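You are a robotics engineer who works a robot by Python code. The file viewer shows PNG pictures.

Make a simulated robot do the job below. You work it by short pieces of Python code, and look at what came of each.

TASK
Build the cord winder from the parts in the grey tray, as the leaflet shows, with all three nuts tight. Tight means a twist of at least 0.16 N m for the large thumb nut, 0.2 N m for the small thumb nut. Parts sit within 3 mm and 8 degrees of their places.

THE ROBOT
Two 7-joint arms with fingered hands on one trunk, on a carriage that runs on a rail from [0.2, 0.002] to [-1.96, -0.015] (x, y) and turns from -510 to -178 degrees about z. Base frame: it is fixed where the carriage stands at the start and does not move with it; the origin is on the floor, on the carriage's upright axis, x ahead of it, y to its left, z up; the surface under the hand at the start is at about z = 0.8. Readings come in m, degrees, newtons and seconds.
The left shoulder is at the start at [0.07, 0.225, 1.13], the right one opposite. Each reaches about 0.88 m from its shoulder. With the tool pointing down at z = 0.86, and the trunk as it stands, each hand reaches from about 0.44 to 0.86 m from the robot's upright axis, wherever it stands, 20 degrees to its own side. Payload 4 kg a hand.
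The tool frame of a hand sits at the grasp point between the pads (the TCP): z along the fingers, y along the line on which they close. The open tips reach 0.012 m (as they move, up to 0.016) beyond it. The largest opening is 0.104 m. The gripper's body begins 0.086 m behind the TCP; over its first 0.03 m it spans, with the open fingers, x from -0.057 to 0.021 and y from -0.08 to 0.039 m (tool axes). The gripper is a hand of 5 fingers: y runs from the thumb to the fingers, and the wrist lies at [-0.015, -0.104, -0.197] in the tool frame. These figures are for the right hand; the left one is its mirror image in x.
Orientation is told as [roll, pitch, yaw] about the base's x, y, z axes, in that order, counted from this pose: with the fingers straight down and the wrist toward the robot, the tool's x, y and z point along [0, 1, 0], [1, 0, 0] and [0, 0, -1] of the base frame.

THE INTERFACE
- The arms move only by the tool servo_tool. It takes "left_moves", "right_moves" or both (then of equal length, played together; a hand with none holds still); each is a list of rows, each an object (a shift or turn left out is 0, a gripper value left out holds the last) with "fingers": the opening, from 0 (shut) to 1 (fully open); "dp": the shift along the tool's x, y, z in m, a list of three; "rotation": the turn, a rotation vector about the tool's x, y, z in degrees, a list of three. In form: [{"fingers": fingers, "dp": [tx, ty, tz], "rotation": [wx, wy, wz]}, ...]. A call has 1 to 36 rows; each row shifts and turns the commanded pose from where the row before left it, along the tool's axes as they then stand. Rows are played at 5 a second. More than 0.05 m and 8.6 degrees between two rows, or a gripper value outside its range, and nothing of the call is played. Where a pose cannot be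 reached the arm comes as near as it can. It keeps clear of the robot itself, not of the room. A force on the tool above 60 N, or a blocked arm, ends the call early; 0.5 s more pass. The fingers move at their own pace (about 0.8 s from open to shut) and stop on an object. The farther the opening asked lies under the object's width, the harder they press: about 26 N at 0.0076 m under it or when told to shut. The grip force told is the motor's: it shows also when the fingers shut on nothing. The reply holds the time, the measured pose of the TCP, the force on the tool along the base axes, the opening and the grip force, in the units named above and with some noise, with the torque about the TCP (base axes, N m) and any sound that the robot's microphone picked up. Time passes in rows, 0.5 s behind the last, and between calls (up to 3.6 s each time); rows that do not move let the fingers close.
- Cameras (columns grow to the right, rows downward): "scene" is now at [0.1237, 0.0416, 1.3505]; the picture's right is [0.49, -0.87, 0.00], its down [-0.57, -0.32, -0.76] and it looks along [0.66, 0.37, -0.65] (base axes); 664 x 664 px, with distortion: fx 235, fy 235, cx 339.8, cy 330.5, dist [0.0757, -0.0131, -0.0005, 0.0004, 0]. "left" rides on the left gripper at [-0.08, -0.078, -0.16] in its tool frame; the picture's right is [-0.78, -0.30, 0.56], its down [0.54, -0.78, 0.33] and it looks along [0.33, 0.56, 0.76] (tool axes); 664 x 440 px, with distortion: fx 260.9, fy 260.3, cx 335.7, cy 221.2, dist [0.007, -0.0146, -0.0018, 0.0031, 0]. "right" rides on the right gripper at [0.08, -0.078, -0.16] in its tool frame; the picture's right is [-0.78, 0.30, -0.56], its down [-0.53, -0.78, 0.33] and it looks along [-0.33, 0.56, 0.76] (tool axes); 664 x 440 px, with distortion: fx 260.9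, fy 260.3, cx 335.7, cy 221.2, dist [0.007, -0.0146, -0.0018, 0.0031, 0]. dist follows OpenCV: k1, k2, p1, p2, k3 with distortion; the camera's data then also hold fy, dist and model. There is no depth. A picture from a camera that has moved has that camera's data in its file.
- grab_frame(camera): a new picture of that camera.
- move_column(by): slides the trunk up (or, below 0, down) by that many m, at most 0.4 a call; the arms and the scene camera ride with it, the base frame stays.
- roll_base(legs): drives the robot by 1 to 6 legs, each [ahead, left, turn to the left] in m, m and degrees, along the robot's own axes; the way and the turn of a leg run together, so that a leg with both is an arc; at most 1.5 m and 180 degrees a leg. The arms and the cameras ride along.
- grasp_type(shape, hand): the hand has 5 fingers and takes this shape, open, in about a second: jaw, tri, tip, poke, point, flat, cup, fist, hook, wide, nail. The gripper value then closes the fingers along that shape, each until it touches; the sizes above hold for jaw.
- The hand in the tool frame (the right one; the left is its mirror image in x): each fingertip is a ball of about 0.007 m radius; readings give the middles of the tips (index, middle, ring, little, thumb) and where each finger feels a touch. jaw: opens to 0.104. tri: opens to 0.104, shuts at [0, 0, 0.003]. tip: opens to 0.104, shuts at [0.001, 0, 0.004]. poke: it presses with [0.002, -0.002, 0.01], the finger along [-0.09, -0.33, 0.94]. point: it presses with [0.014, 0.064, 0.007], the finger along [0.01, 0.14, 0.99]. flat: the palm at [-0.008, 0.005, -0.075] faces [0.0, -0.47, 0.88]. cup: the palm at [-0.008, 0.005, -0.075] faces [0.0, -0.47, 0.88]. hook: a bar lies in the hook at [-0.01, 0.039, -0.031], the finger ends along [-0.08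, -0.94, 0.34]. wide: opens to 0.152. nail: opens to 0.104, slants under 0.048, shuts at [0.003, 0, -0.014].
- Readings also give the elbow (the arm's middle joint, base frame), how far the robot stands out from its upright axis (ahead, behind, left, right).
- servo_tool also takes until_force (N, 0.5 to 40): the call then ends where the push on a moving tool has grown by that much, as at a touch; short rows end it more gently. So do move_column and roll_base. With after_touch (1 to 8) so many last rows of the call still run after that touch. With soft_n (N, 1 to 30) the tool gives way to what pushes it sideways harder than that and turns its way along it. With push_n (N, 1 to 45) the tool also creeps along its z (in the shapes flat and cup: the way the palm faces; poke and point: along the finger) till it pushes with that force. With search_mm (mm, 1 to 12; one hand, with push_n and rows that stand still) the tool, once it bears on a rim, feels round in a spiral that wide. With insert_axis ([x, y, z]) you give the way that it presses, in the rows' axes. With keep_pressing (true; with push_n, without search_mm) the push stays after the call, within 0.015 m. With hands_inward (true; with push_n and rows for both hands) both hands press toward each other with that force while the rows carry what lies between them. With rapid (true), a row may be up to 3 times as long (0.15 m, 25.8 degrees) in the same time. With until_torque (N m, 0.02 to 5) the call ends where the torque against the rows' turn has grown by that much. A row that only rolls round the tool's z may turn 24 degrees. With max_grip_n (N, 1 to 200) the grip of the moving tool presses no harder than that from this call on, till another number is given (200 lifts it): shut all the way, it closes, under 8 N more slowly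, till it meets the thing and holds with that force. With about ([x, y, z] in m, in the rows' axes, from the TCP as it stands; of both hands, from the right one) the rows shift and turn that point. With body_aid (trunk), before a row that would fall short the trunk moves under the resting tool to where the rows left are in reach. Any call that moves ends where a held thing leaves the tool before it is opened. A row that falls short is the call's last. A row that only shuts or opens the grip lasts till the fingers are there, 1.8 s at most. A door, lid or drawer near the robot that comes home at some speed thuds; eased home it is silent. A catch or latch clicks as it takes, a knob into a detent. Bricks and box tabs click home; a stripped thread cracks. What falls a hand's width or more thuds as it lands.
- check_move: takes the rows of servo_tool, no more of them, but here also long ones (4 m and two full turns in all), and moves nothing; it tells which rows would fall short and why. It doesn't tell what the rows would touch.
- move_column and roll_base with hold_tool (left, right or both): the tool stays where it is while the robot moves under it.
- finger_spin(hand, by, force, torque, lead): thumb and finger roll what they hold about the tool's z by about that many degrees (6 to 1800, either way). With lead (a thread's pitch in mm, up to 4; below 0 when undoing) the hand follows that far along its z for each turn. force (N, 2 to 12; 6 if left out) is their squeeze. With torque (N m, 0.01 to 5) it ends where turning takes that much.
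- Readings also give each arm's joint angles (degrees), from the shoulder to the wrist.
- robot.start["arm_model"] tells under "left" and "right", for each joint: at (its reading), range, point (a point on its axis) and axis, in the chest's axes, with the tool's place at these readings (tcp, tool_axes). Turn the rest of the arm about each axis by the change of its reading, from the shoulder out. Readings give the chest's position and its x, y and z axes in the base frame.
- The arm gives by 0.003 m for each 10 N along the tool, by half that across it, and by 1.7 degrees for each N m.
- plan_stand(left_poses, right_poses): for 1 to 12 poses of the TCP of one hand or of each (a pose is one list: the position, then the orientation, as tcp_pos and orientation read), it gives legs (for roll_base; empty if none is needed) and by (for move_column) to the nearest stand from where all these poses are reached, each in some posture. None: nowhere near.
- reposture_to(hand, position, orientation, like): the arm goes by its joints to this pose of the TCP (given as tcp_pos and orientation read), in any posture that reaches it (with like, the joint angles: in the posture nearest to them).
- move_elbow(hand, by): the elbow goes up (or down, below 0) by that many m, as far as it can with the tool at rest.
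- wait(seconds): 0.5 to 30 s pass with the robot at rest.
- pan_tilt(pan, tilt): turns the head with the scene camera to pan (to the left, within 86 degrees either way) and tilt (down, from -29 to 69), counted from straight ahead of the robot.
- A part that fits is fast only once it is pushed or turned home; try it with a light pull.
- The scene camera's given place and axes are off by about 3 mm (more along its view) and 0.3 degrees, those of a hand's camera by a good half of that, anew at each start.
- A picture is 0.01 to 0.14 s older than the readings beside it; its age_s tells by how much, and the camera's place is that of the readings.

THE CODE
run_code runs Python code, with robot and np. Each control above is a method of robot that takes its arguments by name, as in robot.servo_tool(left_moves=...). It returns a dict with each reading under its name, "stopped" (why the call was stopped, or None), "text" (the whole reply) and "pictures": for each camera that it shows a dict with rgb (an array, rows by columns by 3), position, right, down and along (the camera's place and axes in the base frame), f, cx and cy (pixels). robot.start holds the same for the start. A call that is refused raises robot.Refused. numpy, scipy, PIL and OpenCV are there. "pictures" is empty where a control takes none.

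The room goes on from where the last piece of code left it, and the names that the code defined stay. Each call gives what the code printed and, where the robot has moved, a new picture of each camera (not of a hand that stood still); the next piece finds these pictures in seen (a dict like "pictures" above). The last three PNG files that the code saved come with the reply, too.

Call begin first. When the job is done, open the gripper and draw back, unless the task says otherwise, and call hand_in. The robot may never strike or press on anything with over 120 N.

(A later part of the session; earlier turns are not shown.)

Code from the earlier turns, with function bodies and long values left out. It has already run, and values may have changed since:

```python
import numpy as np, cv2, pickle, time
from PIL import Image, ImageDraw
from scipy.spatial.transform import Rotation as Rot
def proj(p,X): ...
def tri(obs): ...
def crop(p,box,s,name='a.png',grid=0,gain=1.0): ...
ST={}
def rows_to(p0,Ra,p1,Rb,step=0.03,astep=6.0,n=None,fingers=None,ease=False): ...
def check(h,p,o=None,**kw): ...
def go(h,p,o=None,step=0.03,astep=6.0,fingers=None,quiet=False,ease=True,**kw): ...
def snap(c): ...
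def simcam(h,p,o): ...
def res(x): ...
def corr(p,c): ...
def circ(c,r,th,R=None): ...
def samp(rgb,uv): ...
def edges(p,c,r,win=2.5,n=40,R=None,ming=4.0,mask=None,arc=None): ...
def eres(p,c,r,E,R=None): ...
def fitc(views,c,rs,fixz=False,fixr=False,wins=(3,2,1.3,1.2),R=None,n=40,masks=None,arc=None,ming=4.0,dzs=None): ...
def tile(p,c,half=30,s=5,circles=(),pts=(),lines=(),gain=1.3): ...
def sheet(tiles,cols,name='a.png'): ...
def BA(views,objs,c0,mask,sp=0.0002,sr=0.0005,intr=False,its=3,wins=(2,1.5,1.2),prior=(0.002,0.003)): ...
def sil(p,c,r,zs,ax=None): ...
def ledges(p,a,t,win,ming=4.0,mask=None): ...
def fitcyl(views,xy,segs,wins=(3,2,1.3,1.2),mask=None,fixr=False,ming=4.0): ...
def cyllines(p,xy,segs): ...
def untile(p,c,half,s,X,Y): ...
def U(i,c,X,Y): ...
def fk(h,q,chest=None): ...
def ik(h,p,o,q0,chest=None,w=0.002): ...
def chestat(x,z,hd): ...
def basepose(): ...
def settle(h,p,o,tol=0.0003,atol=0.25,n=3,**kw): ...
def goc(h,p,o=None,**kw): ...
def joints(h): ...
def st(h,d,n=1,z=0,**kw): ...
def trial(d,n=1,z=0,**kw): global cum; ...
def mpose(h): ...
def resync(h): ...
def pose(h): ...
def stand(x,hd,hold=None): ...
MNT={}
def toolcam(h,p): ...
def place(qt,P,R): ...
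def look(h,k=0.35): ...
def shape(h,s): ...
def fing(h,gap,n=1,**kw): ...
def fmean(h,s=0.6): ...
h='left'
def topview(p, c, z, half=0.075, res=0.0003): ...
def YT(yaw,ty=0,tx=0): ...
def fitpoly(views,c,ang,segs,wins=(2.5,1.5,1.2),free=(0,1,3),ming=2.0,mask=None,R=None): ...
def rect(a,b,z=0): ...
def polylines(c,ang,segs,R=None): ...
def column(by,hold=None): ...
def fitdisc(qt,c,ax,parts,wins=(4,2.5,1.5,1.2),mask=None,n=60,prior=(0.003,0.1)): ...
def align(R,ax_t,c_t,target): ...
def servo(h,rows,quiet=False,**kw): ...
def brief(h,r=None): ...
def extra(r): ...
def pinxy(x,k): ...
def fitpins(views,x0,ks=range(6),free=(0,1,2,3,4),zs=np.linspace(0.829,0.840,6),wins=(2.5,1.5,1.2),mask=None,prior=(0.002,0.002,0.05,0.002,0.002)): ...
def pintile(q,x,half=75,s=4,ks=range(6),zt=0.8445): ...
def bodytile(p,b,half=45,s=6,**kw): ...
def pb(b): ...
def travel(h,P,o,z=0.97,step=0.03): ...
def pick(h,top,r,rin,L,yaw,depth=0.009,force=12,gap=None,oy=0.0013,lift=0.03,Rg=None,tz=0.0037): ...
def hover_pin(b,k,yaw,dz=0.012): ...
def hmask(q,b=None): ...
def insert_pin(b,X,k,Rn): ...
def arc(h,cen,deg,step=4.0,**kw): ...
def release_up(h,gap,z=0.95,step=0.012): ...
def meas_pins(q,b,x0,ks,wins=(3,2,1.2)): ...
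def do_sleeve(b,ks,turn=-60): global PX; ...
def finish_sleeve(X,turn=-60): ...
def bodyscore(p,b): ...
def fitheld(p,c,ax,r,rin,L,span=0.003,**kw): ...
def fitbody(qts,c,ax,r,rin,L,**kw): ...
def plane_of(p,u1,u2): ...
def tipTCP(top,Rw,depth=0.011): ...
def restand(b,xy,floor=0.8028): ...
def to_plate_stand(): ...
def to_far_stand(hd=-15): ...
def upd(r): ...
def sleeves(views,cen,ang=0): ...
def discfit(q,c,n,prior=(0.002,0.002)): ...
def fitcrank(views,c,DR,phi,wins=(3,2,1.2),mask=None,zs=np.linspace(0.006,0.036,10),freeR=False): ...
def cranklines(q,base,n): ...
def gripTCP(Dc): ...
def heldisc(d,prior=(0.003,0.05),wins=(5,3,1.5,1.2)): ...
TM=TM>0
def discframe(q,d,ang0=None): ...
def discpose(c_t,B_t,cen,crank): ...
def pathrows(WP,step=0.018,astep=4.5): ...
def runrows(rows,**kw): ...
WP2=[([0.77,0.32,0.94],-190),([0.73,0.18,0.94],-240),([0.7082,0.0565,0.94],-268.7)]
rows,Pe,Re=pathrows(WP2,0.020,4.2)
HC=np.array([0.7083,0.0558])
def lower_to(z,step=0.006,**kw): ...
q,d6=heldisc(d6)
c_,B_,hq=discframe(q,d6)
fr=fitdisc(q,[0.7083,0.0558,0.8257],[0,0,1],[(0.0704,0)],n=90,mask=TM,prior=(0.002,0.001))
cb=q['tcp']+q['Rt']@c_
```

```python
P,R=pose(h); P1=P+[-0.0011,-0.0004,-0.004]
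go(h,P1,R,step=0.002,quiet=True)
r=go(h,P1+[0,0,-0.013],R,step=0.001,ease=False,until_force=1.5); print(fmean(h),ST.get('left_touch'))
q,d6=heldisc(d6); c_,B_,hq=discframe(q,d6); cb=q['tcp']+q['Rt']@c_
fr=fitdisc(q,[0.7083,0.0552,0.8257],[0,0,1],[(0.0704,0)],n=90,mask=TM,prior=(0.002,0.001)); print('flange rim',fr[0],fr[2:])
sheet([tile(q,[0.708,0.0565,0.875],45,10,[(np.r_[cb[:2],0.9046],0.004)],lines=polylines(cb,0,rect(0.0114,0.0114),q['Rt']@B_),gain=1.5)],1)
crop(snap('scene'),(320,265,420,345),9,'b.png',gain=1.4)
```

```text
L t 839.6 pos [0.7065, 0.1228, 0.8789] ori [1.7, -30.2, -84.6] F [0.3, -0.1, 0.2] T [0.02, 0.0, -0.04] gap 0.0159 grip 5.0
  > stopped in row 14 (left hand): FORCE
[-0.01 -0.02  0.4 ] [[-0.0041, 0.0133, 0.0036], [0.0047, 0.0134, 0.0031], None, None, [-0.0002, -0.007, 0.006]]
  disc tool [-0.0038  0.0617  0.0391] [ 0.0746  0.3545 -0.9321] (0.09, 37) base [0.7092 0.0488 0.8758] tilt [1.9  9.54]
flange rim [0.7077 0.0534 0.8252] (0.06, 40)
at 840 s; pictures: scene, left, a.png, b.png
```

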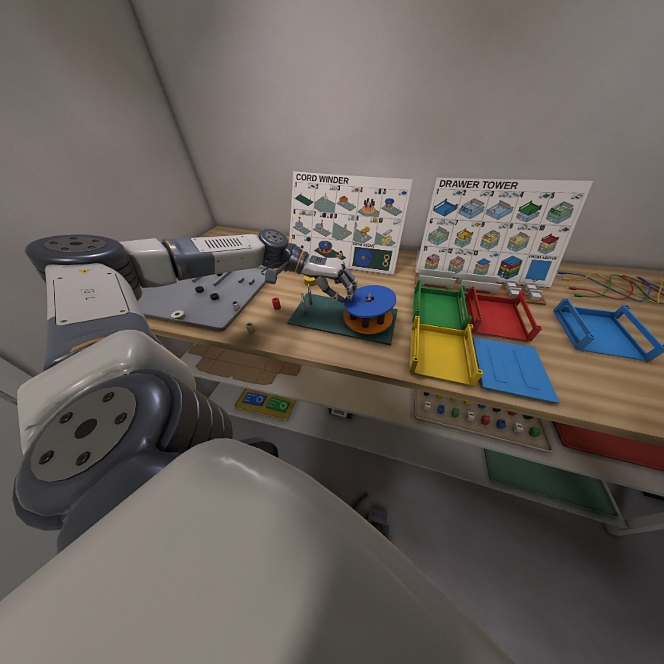

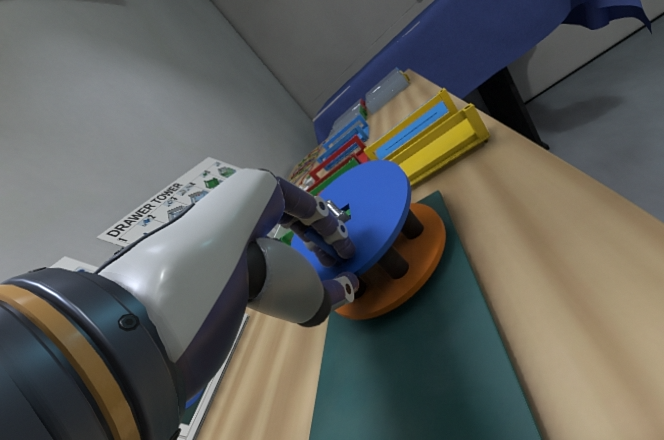

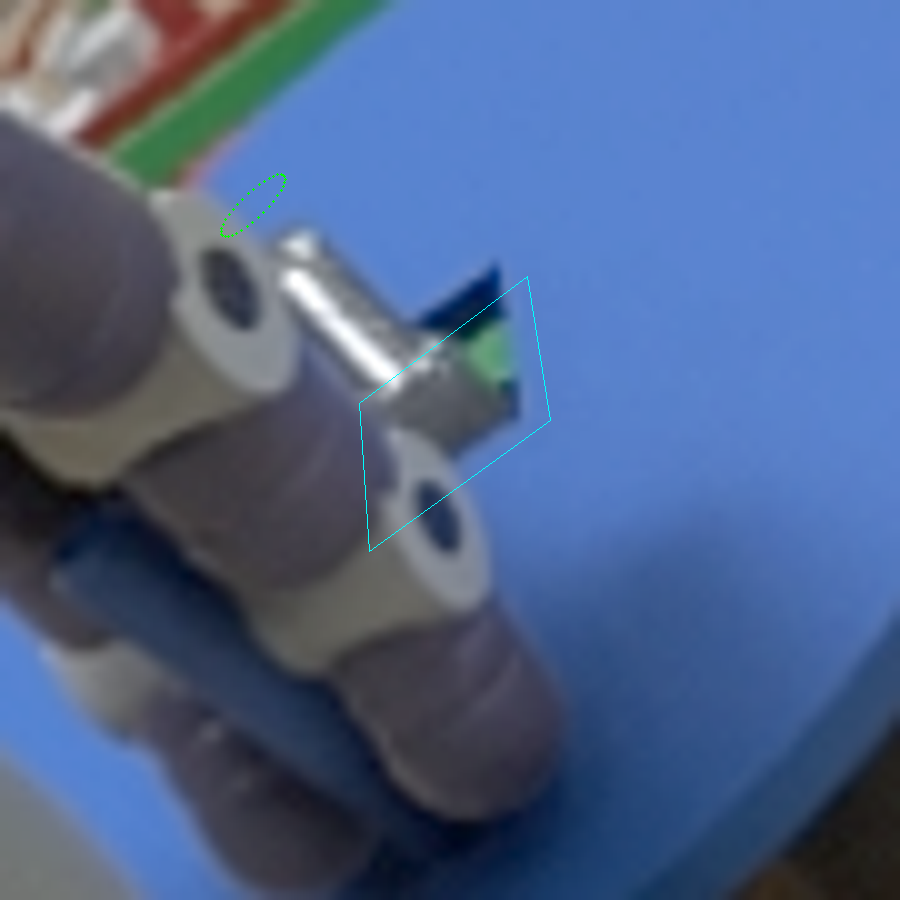

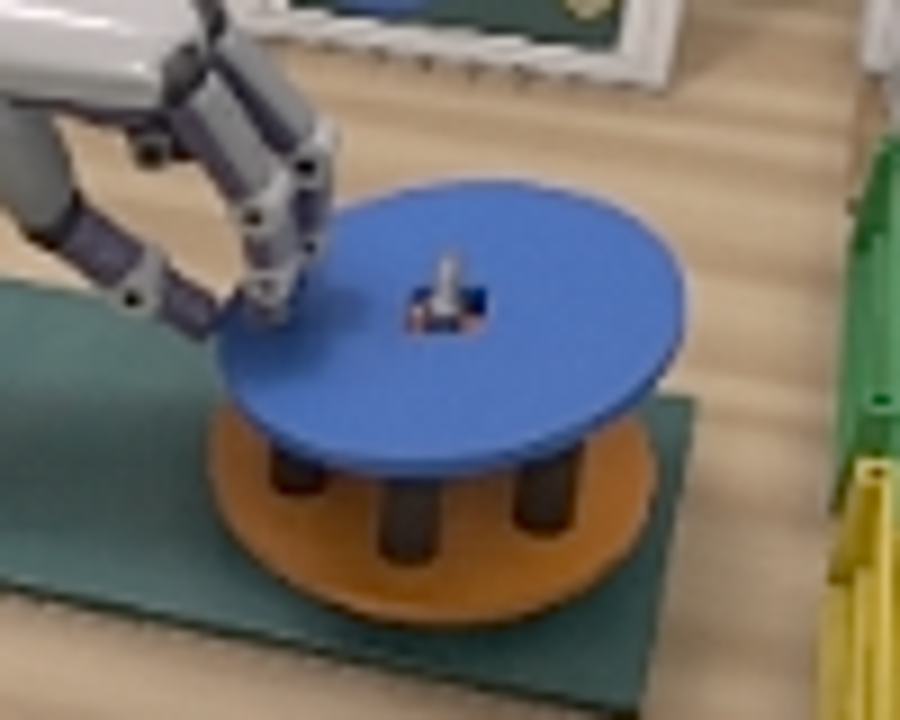

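```python
P,R=pose(h); go(h,P+[0,0,0.0075],R,step=0.0015)
q,d6=heldisc((np.array([-0.0044,0.0542,0.0404]),np.c_[[1,0,0],[0,1,0],[0.027,0.48,-0.877]]),wins=(6,4,2,1.2),prior=(0.003,0.1))
resync('right'); brief('right'); joints('right')
for P,o in (([0.74,-0.04,0.96],[0,0,40]),([0.72,-0.05,0.96],[0,0,55])):
    print(proj(simcam('right',P,o),[0.708,0.056,0.88]),check('right',P,o).split('\n')[0][:200])
```

```text
L t 842.2 pos [0.7051, 0.1221, 0.8856] ori [1.7, -30.1, -84.6] F [0.8, -0.7, -1.2] T [0.06, 0.03, 0.01] gap 0.0158 grip 5.2
  disc tool [-0.0049  0.0565  0.0388] [ 0.0349  0.4538 -0.8904] (0.07, 67) base [0.7075 0.0534 0.8808] tilt [0.21 3.02]
R t 842.2 pos [0.3421, -0.4393, 0.9633] ori [0.0, 0.1, -15.1] F [-0.5, -0.6, 0.3] T [0.01, 0.0, -0.01] gap 0.0163 grip 0.1
   j [108.4, 81.3, -87.2, 134.0, -98.9, 76.5, -135.1] elbow [-0.0412, -0.5639, 1.0837] out [0.567, 2.087, 0.621, 1.08]
[217.3301 202.7525] right hand would fall short: row 11, 12 (row 11: joint 7 at its end (1 is at the shoulder); short by 0.024 m and 2.0 degrees; another posture of the arm reaches the last pose; with body_aid the robot 
[260.2471 185.2682] right hand would fall short: row 9, 10, 11 (row 9: joint 7 at its end (1 is at the shoulder); short by 0.034 m and 4.0 degrees; another posture of the arm reaches the last pose; with body_aid the robo
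at 842 s; pictures: scene, left
```

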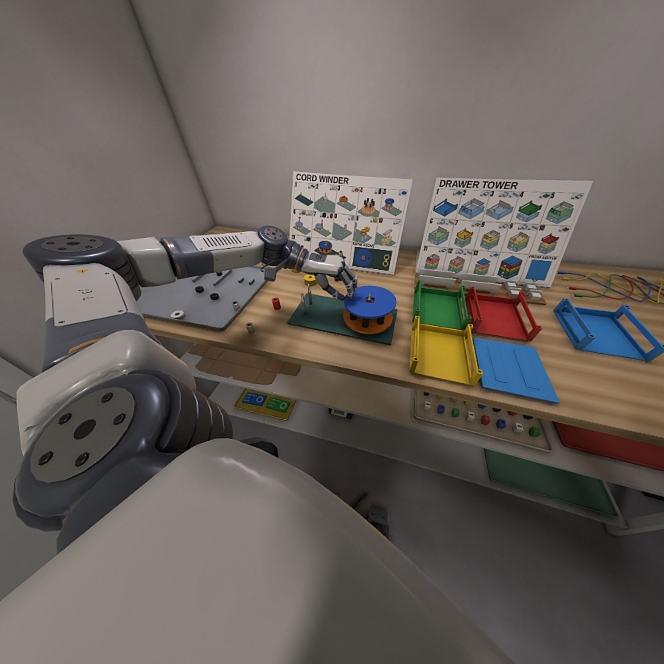

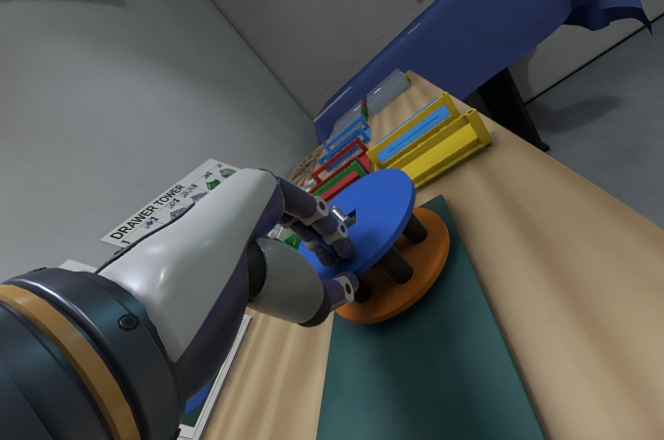

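```python
import inspect
import glob
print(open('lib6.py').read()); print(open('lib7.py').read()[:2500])
q=look(h); s=look('scene')
crop(q,(0,0,664,440),2,'a.png',gain=1.3)
u=proj(s,[0.708,0.056,0.87]); print(u)
crop(s,(int(u[0])-70,int(u[1])-60,int(u[0])+70,int(u[1])+50),7,'b.png',gain=1.3)
print(pose(h), ST['time_s'])
```

```text
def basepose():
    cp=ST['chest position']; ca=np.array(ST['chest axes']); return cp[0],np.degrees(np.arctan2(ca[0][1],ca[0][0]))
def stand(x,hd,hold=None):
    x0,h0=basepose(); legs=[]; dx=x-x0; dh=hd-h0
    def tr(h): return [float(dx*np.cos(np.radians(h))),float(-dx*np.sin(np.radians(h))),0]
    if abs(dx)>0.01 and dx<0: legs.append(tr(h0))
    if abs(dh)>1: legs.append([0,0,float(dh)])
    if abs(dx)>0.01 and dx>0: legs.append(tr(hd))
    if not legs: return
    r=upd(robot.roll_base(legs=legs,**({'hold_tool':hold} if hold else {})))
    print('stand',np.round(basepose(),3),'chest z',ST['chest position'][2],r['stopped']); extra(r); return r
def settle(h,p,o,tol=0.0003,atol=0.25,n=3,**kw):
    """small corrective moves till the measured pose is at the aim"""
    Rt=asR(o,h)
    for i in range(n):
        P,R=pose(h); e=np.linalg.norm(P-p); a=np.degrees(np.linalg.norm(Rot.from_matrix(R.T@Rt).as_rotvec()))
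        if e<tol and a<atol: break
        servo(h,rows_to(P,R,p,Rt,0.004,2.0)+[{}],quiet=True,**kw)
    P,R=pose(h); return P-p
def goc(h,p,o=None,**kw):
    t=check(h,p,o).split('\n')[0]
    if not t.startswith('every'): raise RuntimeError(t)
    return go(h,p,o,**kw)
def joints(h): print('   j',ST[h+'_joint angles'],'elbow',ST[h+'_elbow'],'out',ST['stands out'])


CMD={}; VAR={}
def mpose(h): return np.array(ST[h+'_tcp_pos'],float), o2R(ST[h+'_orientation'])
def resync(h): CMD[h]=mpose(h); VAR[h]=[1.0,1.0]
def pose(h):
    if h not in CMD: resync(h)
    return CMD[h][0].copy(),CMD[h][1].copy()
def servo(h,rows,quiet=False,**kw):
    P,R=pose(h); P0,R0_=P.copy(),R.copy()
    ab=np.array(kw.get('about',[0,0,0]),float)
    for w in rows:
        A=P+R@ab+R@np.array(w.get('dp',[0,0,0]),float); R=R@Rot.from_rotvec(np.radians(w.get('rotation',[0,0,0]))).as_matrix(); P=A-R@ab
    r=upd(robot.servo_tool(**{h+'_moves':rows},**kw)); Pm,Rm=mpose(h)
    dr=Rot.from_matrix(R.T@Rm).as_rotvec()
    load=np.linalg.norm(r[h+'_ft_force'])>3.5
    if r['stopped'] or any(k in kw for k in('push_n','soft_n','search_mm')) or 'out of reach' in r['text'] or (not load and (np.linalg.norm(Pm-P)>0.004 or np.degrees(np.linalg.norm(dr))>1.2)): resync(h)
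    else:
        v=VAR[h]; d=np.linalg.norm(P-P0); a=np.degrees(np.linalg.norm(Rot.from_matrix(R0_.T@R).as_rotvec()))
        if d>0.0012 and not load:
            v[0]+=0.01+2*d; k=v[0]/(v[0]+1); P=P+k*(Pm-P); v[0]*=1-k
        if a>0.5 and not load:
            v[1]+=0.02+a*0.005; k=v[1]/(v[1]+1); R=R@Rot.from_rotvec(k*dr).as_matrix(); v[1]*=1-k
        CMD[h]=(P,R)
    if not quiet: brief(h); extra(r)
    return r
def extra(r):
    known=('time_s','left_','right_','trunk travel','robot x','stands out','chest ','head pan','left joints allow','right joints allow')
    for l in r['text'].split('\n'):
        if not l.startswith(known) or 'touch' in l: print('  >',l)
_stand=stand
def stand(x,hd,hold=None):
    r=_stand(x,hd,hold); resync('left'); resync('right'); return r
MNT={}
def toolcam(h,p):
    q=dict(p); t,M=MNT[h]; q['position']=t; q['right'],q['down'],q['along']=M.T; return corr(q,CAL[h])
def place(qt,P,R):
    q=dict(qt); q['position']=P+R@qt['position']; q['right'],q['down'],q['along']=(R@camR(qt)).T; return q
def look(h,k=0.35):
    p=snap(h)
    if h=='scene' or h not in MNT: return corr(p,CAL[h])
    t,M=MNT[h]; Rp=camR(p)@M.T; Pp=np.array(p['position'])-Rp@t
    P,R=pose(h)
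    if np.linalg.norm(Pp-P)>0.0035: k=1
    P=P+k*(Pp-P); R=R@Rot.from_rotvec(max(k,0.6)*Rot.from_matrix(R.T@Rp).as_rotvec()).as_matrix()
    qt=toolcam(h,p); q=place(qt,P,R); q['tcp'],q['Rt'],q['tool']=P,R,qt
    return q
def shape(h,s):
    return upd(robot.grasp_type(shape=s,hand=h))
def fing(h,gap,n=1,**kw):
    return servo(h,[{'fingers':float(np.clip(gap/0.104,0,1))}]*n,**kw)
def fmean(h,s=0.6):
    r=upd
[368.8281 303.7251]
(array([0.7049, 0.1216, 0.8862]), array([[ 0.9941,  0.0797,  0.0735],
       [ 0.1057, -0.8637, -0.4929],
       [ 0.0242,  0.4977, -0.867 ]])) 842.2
at 842 s; pictures: a.png, b.png
```

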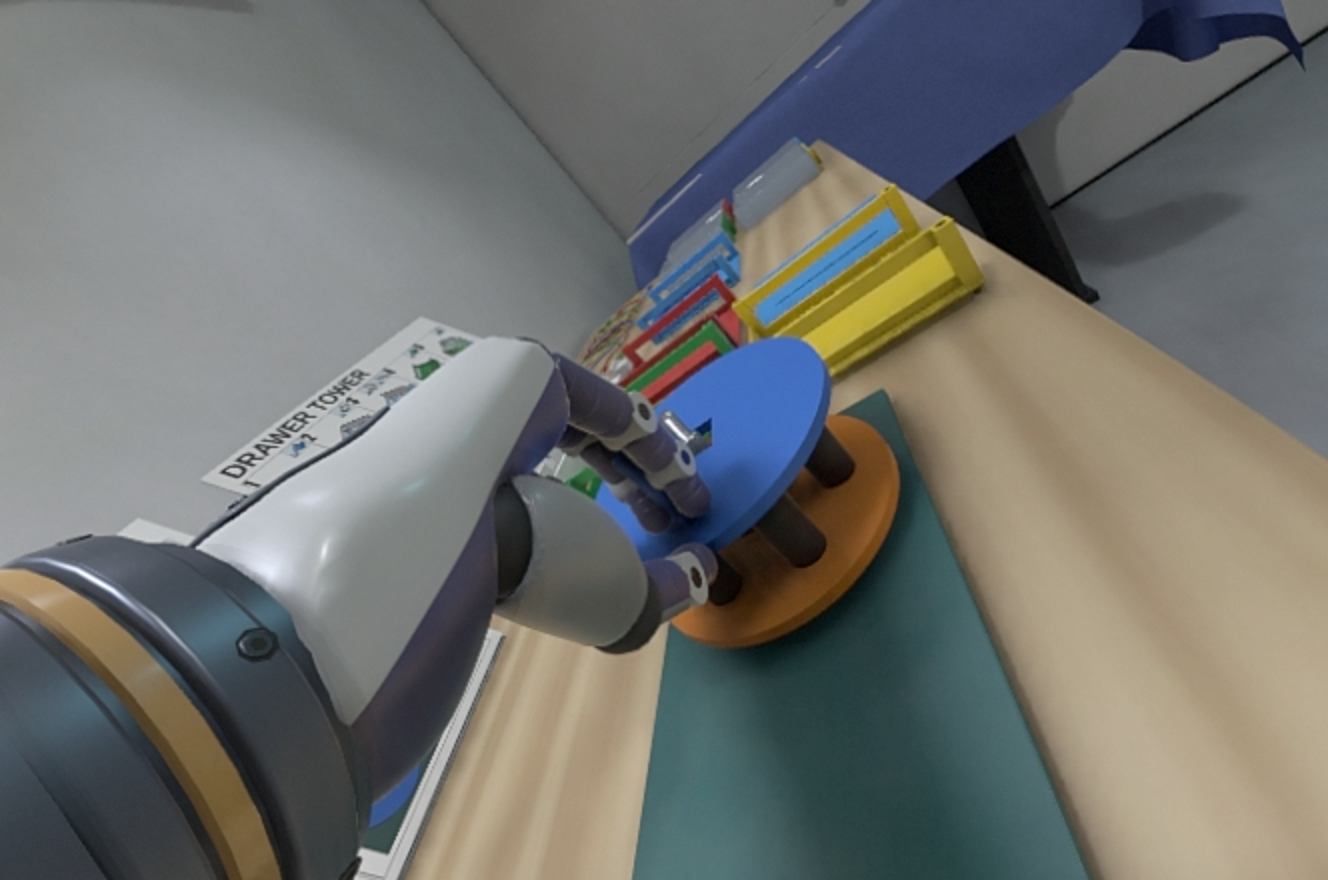

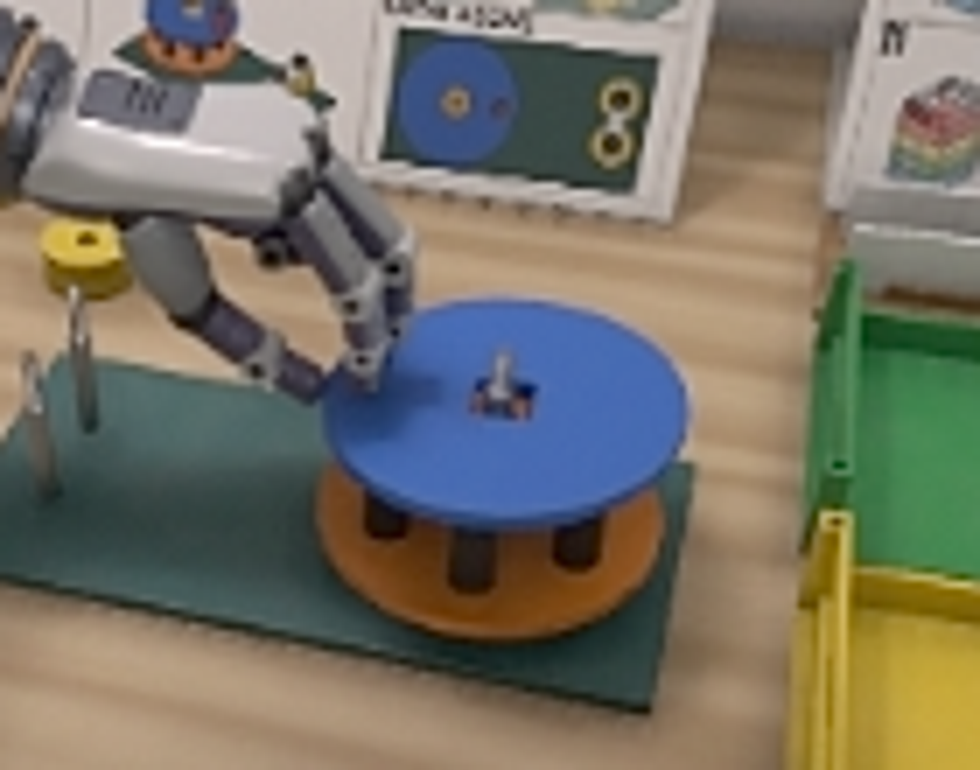

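```python
print(ST['right_tcp_pos'],ST['right_orientation'],ST['right_joint angles'], MNT.keys())
resync('right')
for P_,o_ in [((0.69,-0.03,0.99),(0,0,0)),((0.69,-0.03,0.99),(0,0,-15)),((0.69,-0.03,0.99),(0,0,10)),((0.70,-0.03,0.94),(0,-10,0))]:
    print(P_,o_,check('right',P_,o_)[:400])
    qq,e,m=ik('right',np.array(P_),o_,ST['right_joint angles']); print(qq.round(0),e,m)
```

```text
[0.3421, -0.4393, 0.9633] [0.0, 0.1, -15.1] [108.4, 81.3, -87.2, 134.0, -98.9, 76.5, -135.1] dict_keys(['left', 'right'])
(0.69, -0.03, 0.99) (0, 0, 0) every row is in reach
right fingertips at the last pose, as now bent (base frame): [[0.706, -0.023, 0.986], [0.706, -0.04, 0.986], [0.706, -0.056, 0.99], [0.708, -0.072, 1.002], [0.675, -0.029, 0.987]]
[ 110.  -14.  -94.   59.  -98.   68. -127.] 2.5440900799395878e-05 9.004973771359142
(0.69, -0.03, 0.99) (0, 0, -15) every row is in reach
right fingertips at the last pose, as now bent (base frame): [[0.707, -0.027, 0.986], [0.702, -0.044, 0.986], [0.698, -0.059, 0.99], [0.696, -0.075, 1.002], [0.675, -0.025, 0.987]]
[ 112.  -18.  -96.   56.  -99.   75. -112.] 3.015777427869403e-05 4.65769403310404
(0.69, -0.03, 0.99) (0, 0, 10) every row is in reach
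right fingertips at the last pose, as now bent (base frame): [[0.705, -0.021, 0.986], [0.707, -0.038, 0.986], [0.71, -0.053, 0.99], [0.715, -0.069, 1.002], [0.675, -0.032, 0.987]]
[ 108.  -12.  -93.   60.  -95.   64. -138.] 2.5306953270988342e-05 11.103982295882439
(0.7, -0.03, 0.94) (0, -10, 0) every row is in reach
right fingertips at the last pose, as now bent (base frame): [[0.716, -0.023, 0.938], [0.716, -0.04, 0.938], [0.715, -0.056, 0.942], [0.715, -0.072, 0.954], [0.685, -0.029, 0.934]]
[ 105.  -11.  -99.   71. -115.   61. -111.] 1.606102499343013e-05 12.389123788231412
at 842 s; pictures: scene
```

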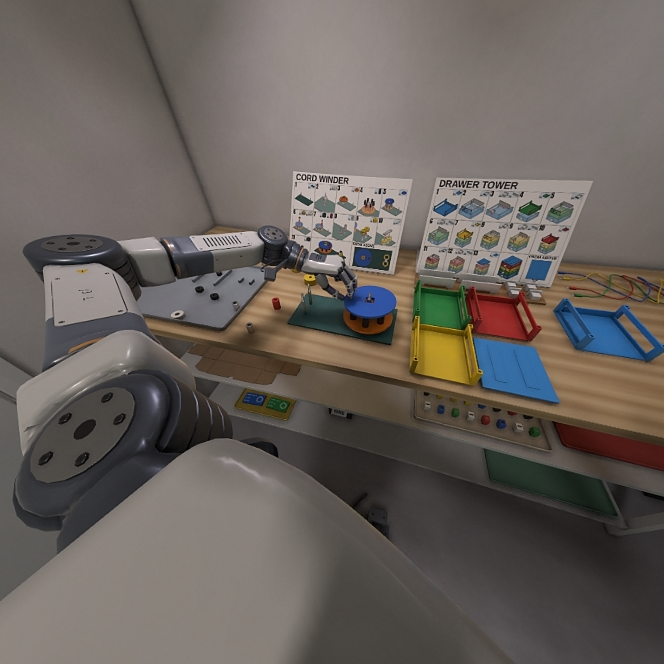

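```python
goc('right',(0.36,-0.42,1.0),(0,0,-12),step=0.02)
goc('right',(0.68,-0.035,1.0),(0,0,5),step=0.035); joints('right')
r1=look('right')
goc('right',(0.69,-0.035,0.935),(0,0,5),step=0.015,until_force=4); joints('right')
r2=look('right')
crop(r2,(0,0,664,440),2,'a.png',gain=1.2)
sheet([tile(r1,[0.708,0.056,0.88],35,10),tile(r2,[0.708,0.056,0.88],35,10)],2,'b.png')
```

```text
R t 843.8 pos [0.3618, -0.42, 1.0007] ori [-0.1, 0.2, -12.3] F [-0.8, 0.6, 0.0] T [0.0, 0.01, 0.0] gap 0.0163 grip 0.0
R t 847.8 pos [0.6794, -0.0333, 0.9979] ori [0.0, -0.1, 4.8] F [0.0, -0.4, 0.4] T [0.0, 0.01, 0.0] gap 0.0163 grip 0.0
   j [105.9, -10.7, -87.2, 64.2, -103.2, 71.2, -130.8] elbow [0.3625, -0.2921, 1.1528] out [0.627, 2.087, 0.621, 1.08]
R t 850.9 pos [0.6895, -0.0341, 0.9372] ori [0.0, -0.1, 4.8] F [-0.5, -0.4, 0.2] T [-0.04, -0.03, -0.02] gap 0.0163 grip 0.0
   j [100.8, -10.9, -91.5, 64.9, -107.2, 66.4, -128.4] elbow [0.369, -0.2947, 1.1243] out [0.637, 2.087, 0.621, 1.08]
at 851 s; pictures: scene, right, left, a.png, b.png
```

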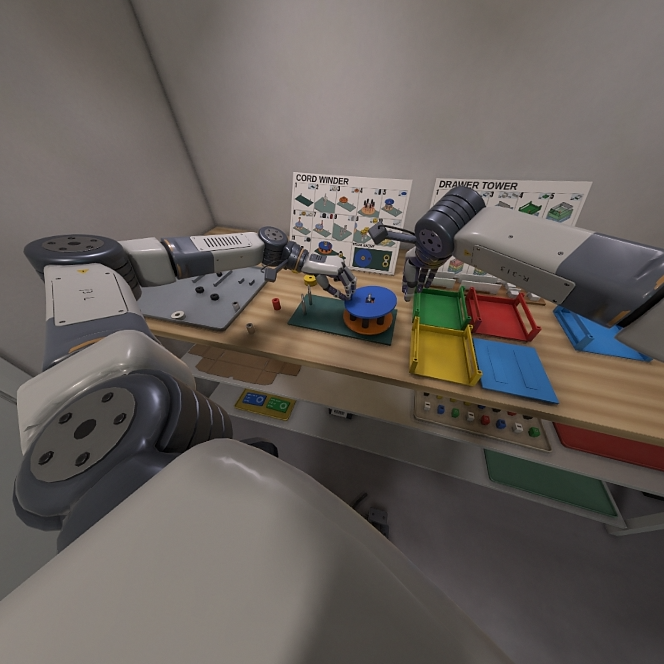

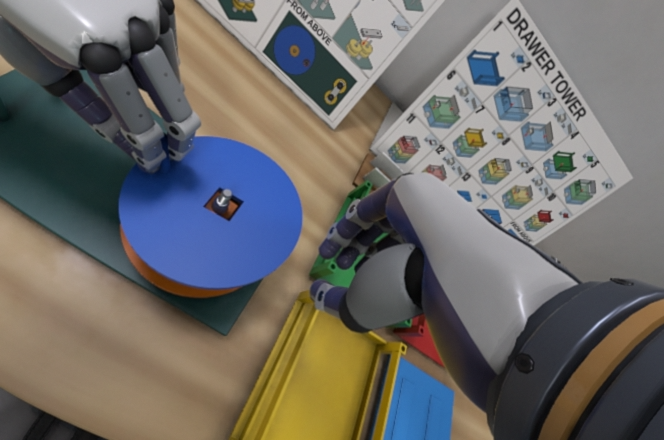

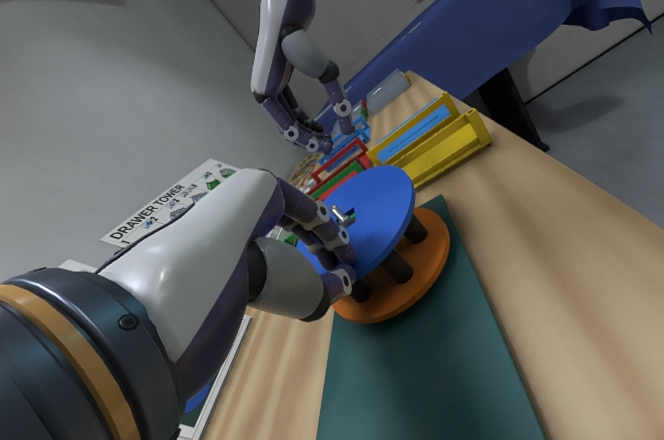

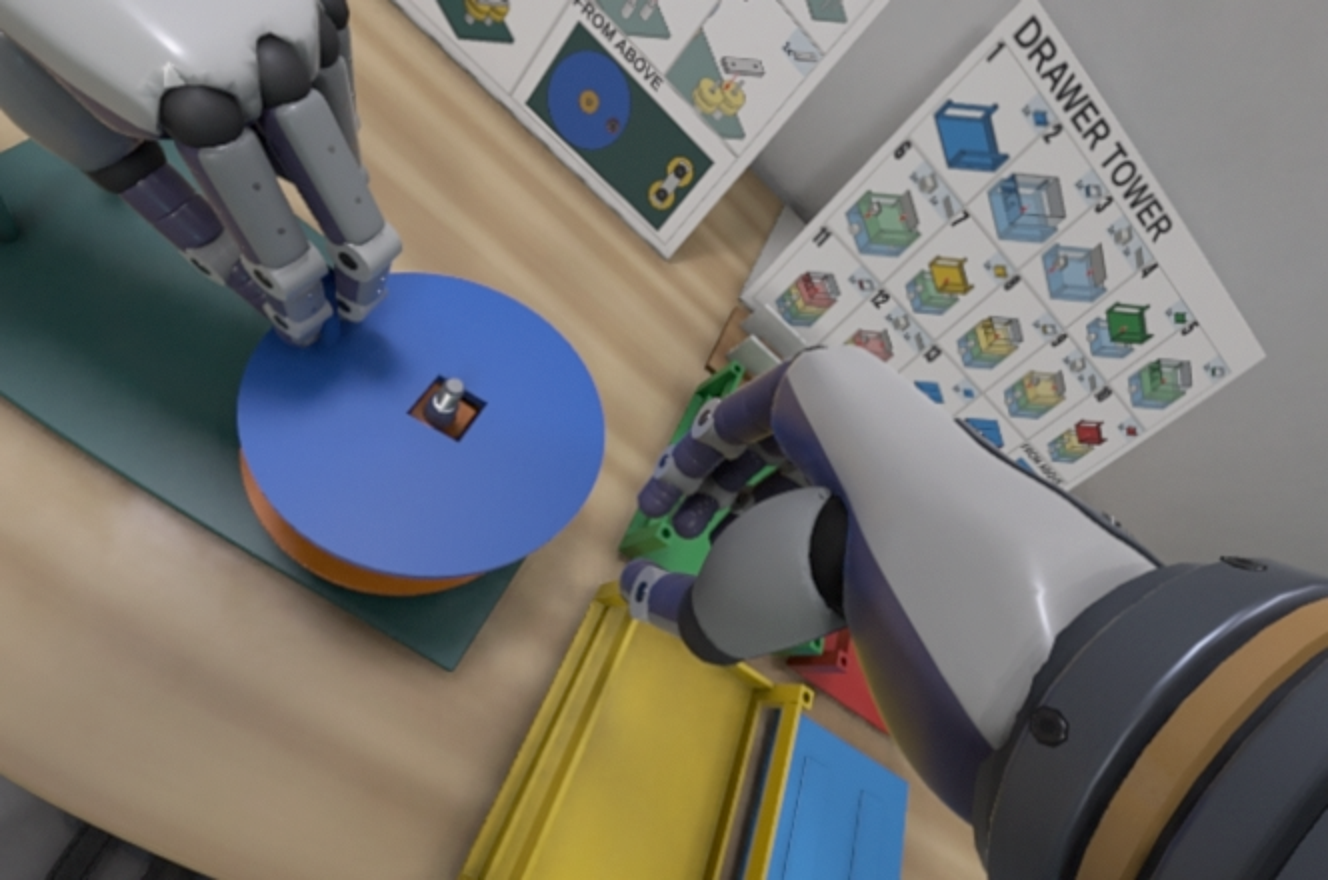

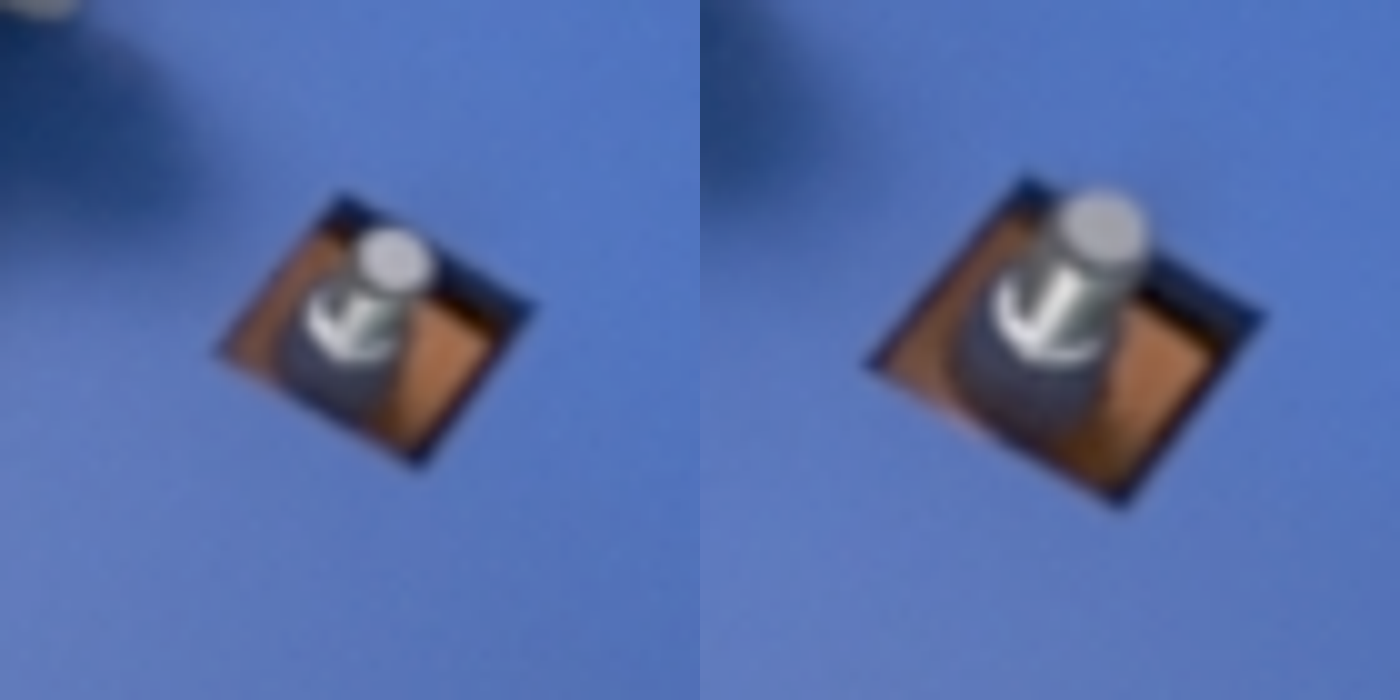

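```python
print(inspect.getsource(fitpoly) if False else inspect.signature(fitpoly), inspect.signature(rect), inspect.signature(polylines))
def measure(r,zc=0.881,show=True):
    dd=fitdisc(r,[0.7075,0.0534,zc],[0,0.04,1],[(0.070,0)],wins=(6,3,1.5,1.2),n=120,prior=(0.005,0.1))
    ct=fitc([r],[0.7082,0.0568,0.9046],[0.0036],fixz=True,wins=(4,2,1.3))
    n=dd[1][:,2]; ex=np.array([0,1.,0]); ex-=n*np.dot(ex,n); ex/=np.linalg.norm(ex); B=np.c_[ex,np.cross(n,ex),n]
    hq=fitpoly([r],dd[0],0,rect(0.0114,0.0114),free=(0,1,3),R=B,wins=(3,2,1.2))
    print('disc',dd[0],'tilt',np.degrees(np.arcsin(n[:2])).round(2),dd[2:],'\n axle top',ct,'\n hole',hq)
    return dd,ct,hq,B
m1=measure(r1); m2=measure(r2)
Image.fromarray(np.hstack([topview(r,[0.708,0.056],0.881,0.03,0.0001) for r in (r1,r2)])).save('a.png')
```

```text
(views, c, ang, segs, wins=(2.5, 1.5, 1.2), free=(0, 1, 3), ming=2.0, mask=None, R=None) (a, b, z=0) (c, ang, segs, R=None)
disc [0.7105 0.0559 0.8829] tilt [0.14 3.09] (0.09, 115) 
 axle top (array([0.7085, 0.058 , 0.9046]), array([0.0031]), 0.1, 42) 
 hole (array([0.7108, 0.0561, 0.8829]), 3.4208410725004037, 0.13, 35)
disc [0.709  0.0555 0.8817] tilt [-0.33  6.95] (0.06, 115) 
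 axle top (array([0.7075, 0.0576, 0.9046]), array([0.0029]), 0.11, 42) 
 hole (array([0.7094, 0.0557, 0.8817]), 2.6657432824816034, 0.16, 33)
at 851 s; pictures: a.png
```

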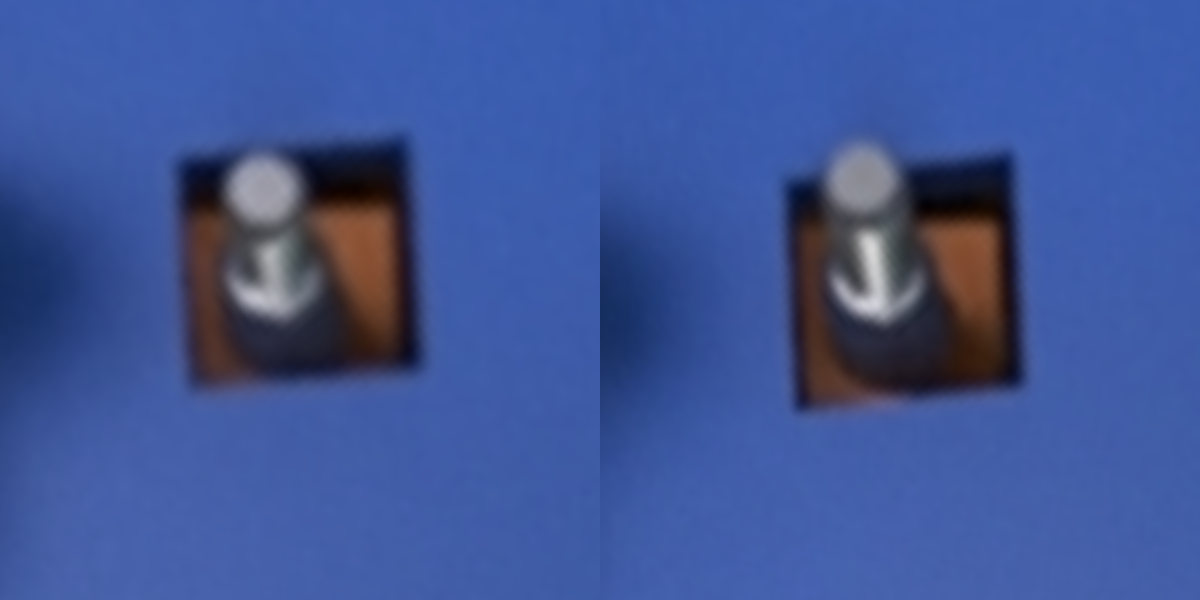

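```python
q,d7=heldisc(d6)
cB=q['tcp']+q['Rt']@d7[0]; nB=q['Rt']@d7[1][:,2]
segs=[(0.006,0.883,0.887),(0.004,0.892,0.903)]
ax_=fitcyl([q],[0.7082,0.0555],segs,fixr=True,wins=(3,2,1.3)); print(ax_)
ex=np.array([0,1.,0]); ex-=nB*np.dot(ex,nB); ex/=np.linalg.norm(ex); B=np.c_[ex,np.cross(nB,ex),nB]
hq=fitpoly([q],cB,2,rect(0.0114,0.0114),free=(0,1,3),R=B,wins=(2,1.2)); print(hq)
r3=look('right'); m3=measure(r3)
sheet([tile(q,[0.708,0.055,0.887],25,14,lines=cyllines(q,ax_[0],segs)+polylines(cB,2.5,rect(0.0114,0.0114),B)),tile(q,[0.708,0.055,0.887],25,14)],2)
sheet([tile(r3,m3[0][0],110,4,circles=[(m3[0][0],0.07,m3[0][1]),([0.7075,0.0576,0.8257],0.07)])],1,'b.png')
```

```text
disc tool [-0.0048  0.0575  0.0378] [ 0.0373  0.384  -0.9226] (0.07, 66) base [0.7076 0.053  0.8822] tilt [-0.11  7.4 ]
(array([0.7135, 0.0463]), array([0.006, 0.004]), 0.13, 38)
(array([0.7077, 0.053 , 0.8822]), 2.6940169626181545, 0.11, 30)
disc [0.709  0.0555 0.8817] tilt [-0.34  6.97] (0.07, 115) 
 axle top (array([0.7075, 0.0576, 0.9046]), array([0.003]), 0.1, 42) 
 hole (array([0.7094, 0.0557, 0.8817]), 2.6541004094480547, 0.15, 33)
at 851 s; pictures: a.png, b.png
```

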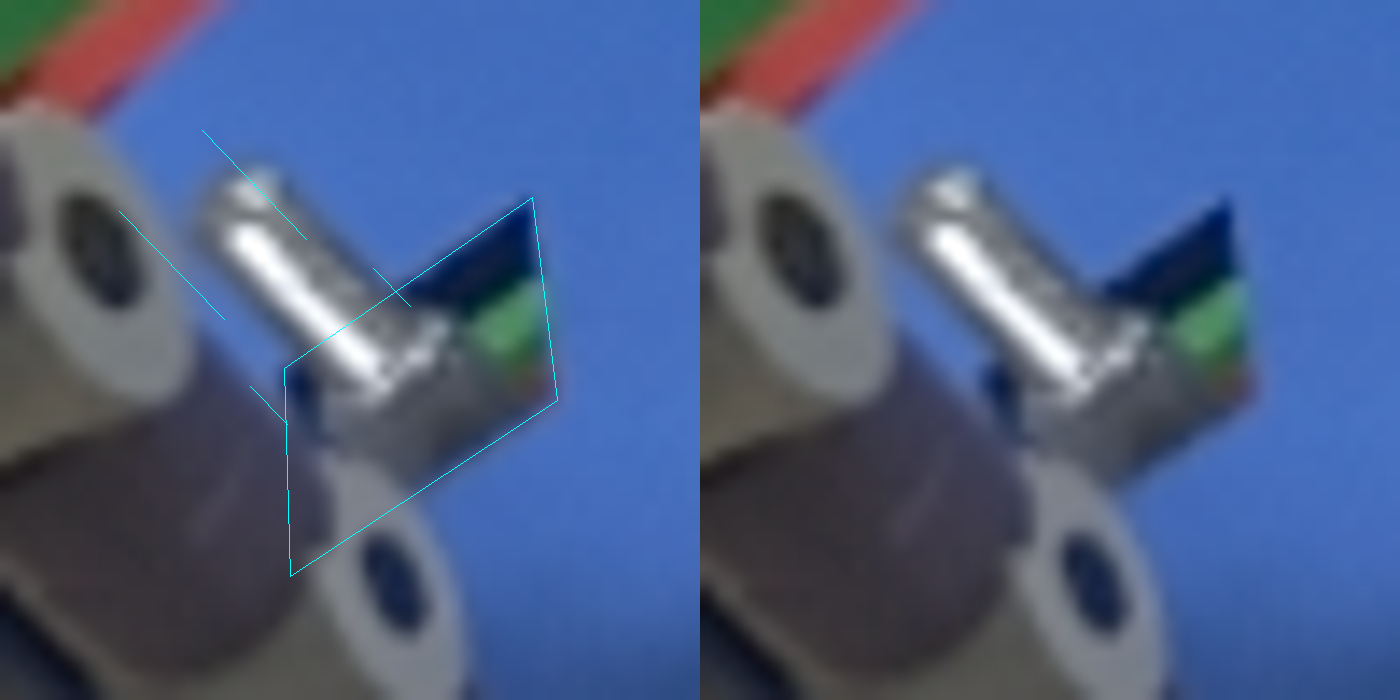

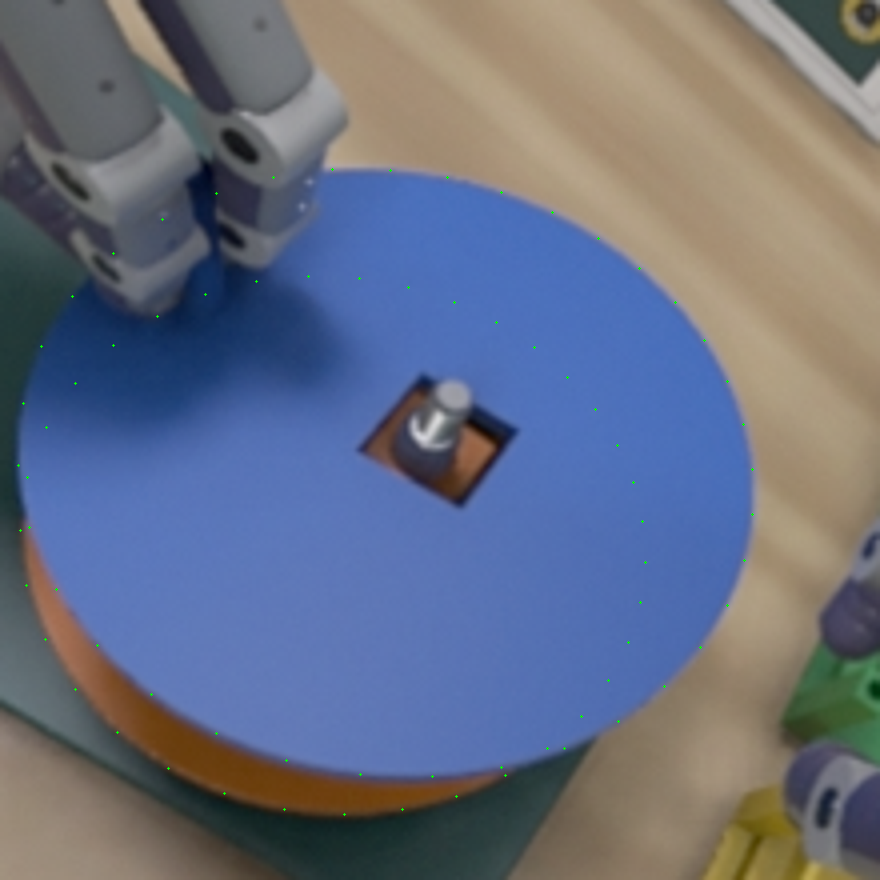

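```python
u=proj(q,[0.708,0.055,0.887]); x0,y0=int(round(u[0]))-25,int(round(u[1]))-25
tipL=np.array([232,197])/14-0.5+[x0,y0]
qa=dict(q); qa['position']=q['position']-cB
rb=dict(r3); rb['position']=r3['position']-m3[0][0]
X,e=tri([(qa,tipL),(rb,proj(r3,m3[1][0]))]); print('axle tip - disc centre',X,e)
segs=[(0.004,0.893,0.902)]
a2=fitcyl([q],(cB+X)[:2],segs,fixr=False,wins=(1.5,1.2)); print(a2,a2[0]-cB[:2])
sheet([tile(q,[0.708,0.055,0.887],25,14,lines=cyllines(q,a2[0],segs+[(0.006,0.883,0.887)]),pts=[cB+X])],1)
```

```text
axle tip - disc centre [-0.0005  0.0022  0.0199] [0.54, 0.64]
(array([0.7071, 0.0552]), array([0.0039]), 0.05, 22) [-0.0005  0.0022]
at 851 s; pictures: a.png
```

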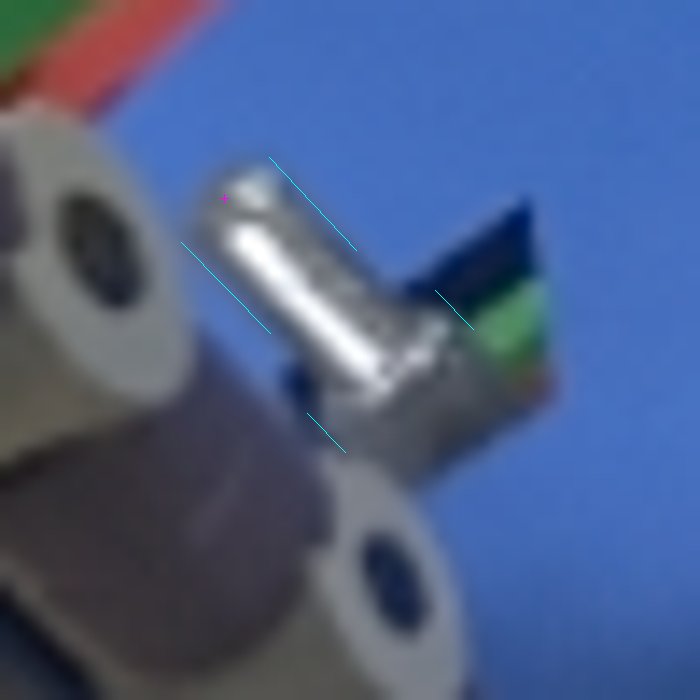

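```python
def movedisc(cB,nB,shift,yaw=0,level=1.0,step=0.004,**kw):
    P,R=pose(h); v=np.cross(nB,[0,0,1.]); s=np.linalg.norm(v)
    G=Rot.from_euler('z',yaw,degrees=True).as_matrix()@Rot.from_rotvec(v/max(s,1e-9)*np.arcsin(s)*level).as_matrix()
    ct=R.T@(cB-P); Rn=G@R
    rows=rows_to(cB,R,cB+np.array(shift),Rn,step=step,astep=2.0,ease=True)
    return servo(h,rows,about=[float(x) for x in ct],**kw)
def both():
    global q,d7,cB,nB,r3,m3
    q,d7=heldisc(d7); cB=q['tcp']+q['Rt']@d7[0]; nB=q['Rt']@d7[1][:,2]
    r3=look('right'); m3=measure(r3,cB[2])
    a2=fitcyl([q],[0.7071,0.0552],[(0.004,0.893,0.902)],fixr=False,wins=(2,1.5,1.2))
    # lateral lines in both cameras
    A=[];b=[]
    for cam,pt,c0 in ((q,np.r_[a2[0],0.9],cB),(r3,m3[1][0],m3[0][0])):
        v=(pt-cam['position'])[:2]; w=np.array([-v[1],v[0]])/np.linalg.norm(v); A.append(w); b.append(w@(pt-c0)[:2])
    off=np.linalg.solve(A,b); print('axle - disc',(off*1000).round(2),'r',a2[1],'Rview',((m3[1][0]-m3[0][0])*1000).round(1))
    Image.fromarray(np.hstack([topview(r3,m3[0][0],m3[0][0][2],0.03,0.0001),tile(q,[0.708,0.055,0.887],25,12,lines=cyllines(q,a2[0],[(0.004,0.893,0.902)]))])).save('a.png')
    return off
movedisc(cB,nB,[-0.0005,0.0022,-0.001],yaw=-1.5)
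off=both()
```

```text
L t 852.6 pos [0.708, 0.1226, 0.8937] ori [2.0, -22.6, -86.5] F [-0.6, -0.3, -1.9] T [0.05, 0.01, 0.0] gap 0.0089 grip 6.5
  disc tool [-0.0047  0.057   0.037 ] [ 0.0293  0.3865 -0.9218] (0.09, 65) base [0.7077 0.0556 0.8818] tilt [-0.25 -0.13]
disc [0.7088 0.0572 0.8806] tilt [-0.35 -0.51] (0.07, 117) 
 axle top (array([0.7075, 0.0576, 0.9046]), array([0.003]), 0.1, 42) 
 hole (array([0.7094, 0.0573, 0.8806]), 1.5883356994866604, 0.14, 33)
axle - disc [-0.14  0.55] r [0.0032] Rview [-1.4  0.3 24. ]
at 853 s; pictures: scene, left, a.png
```

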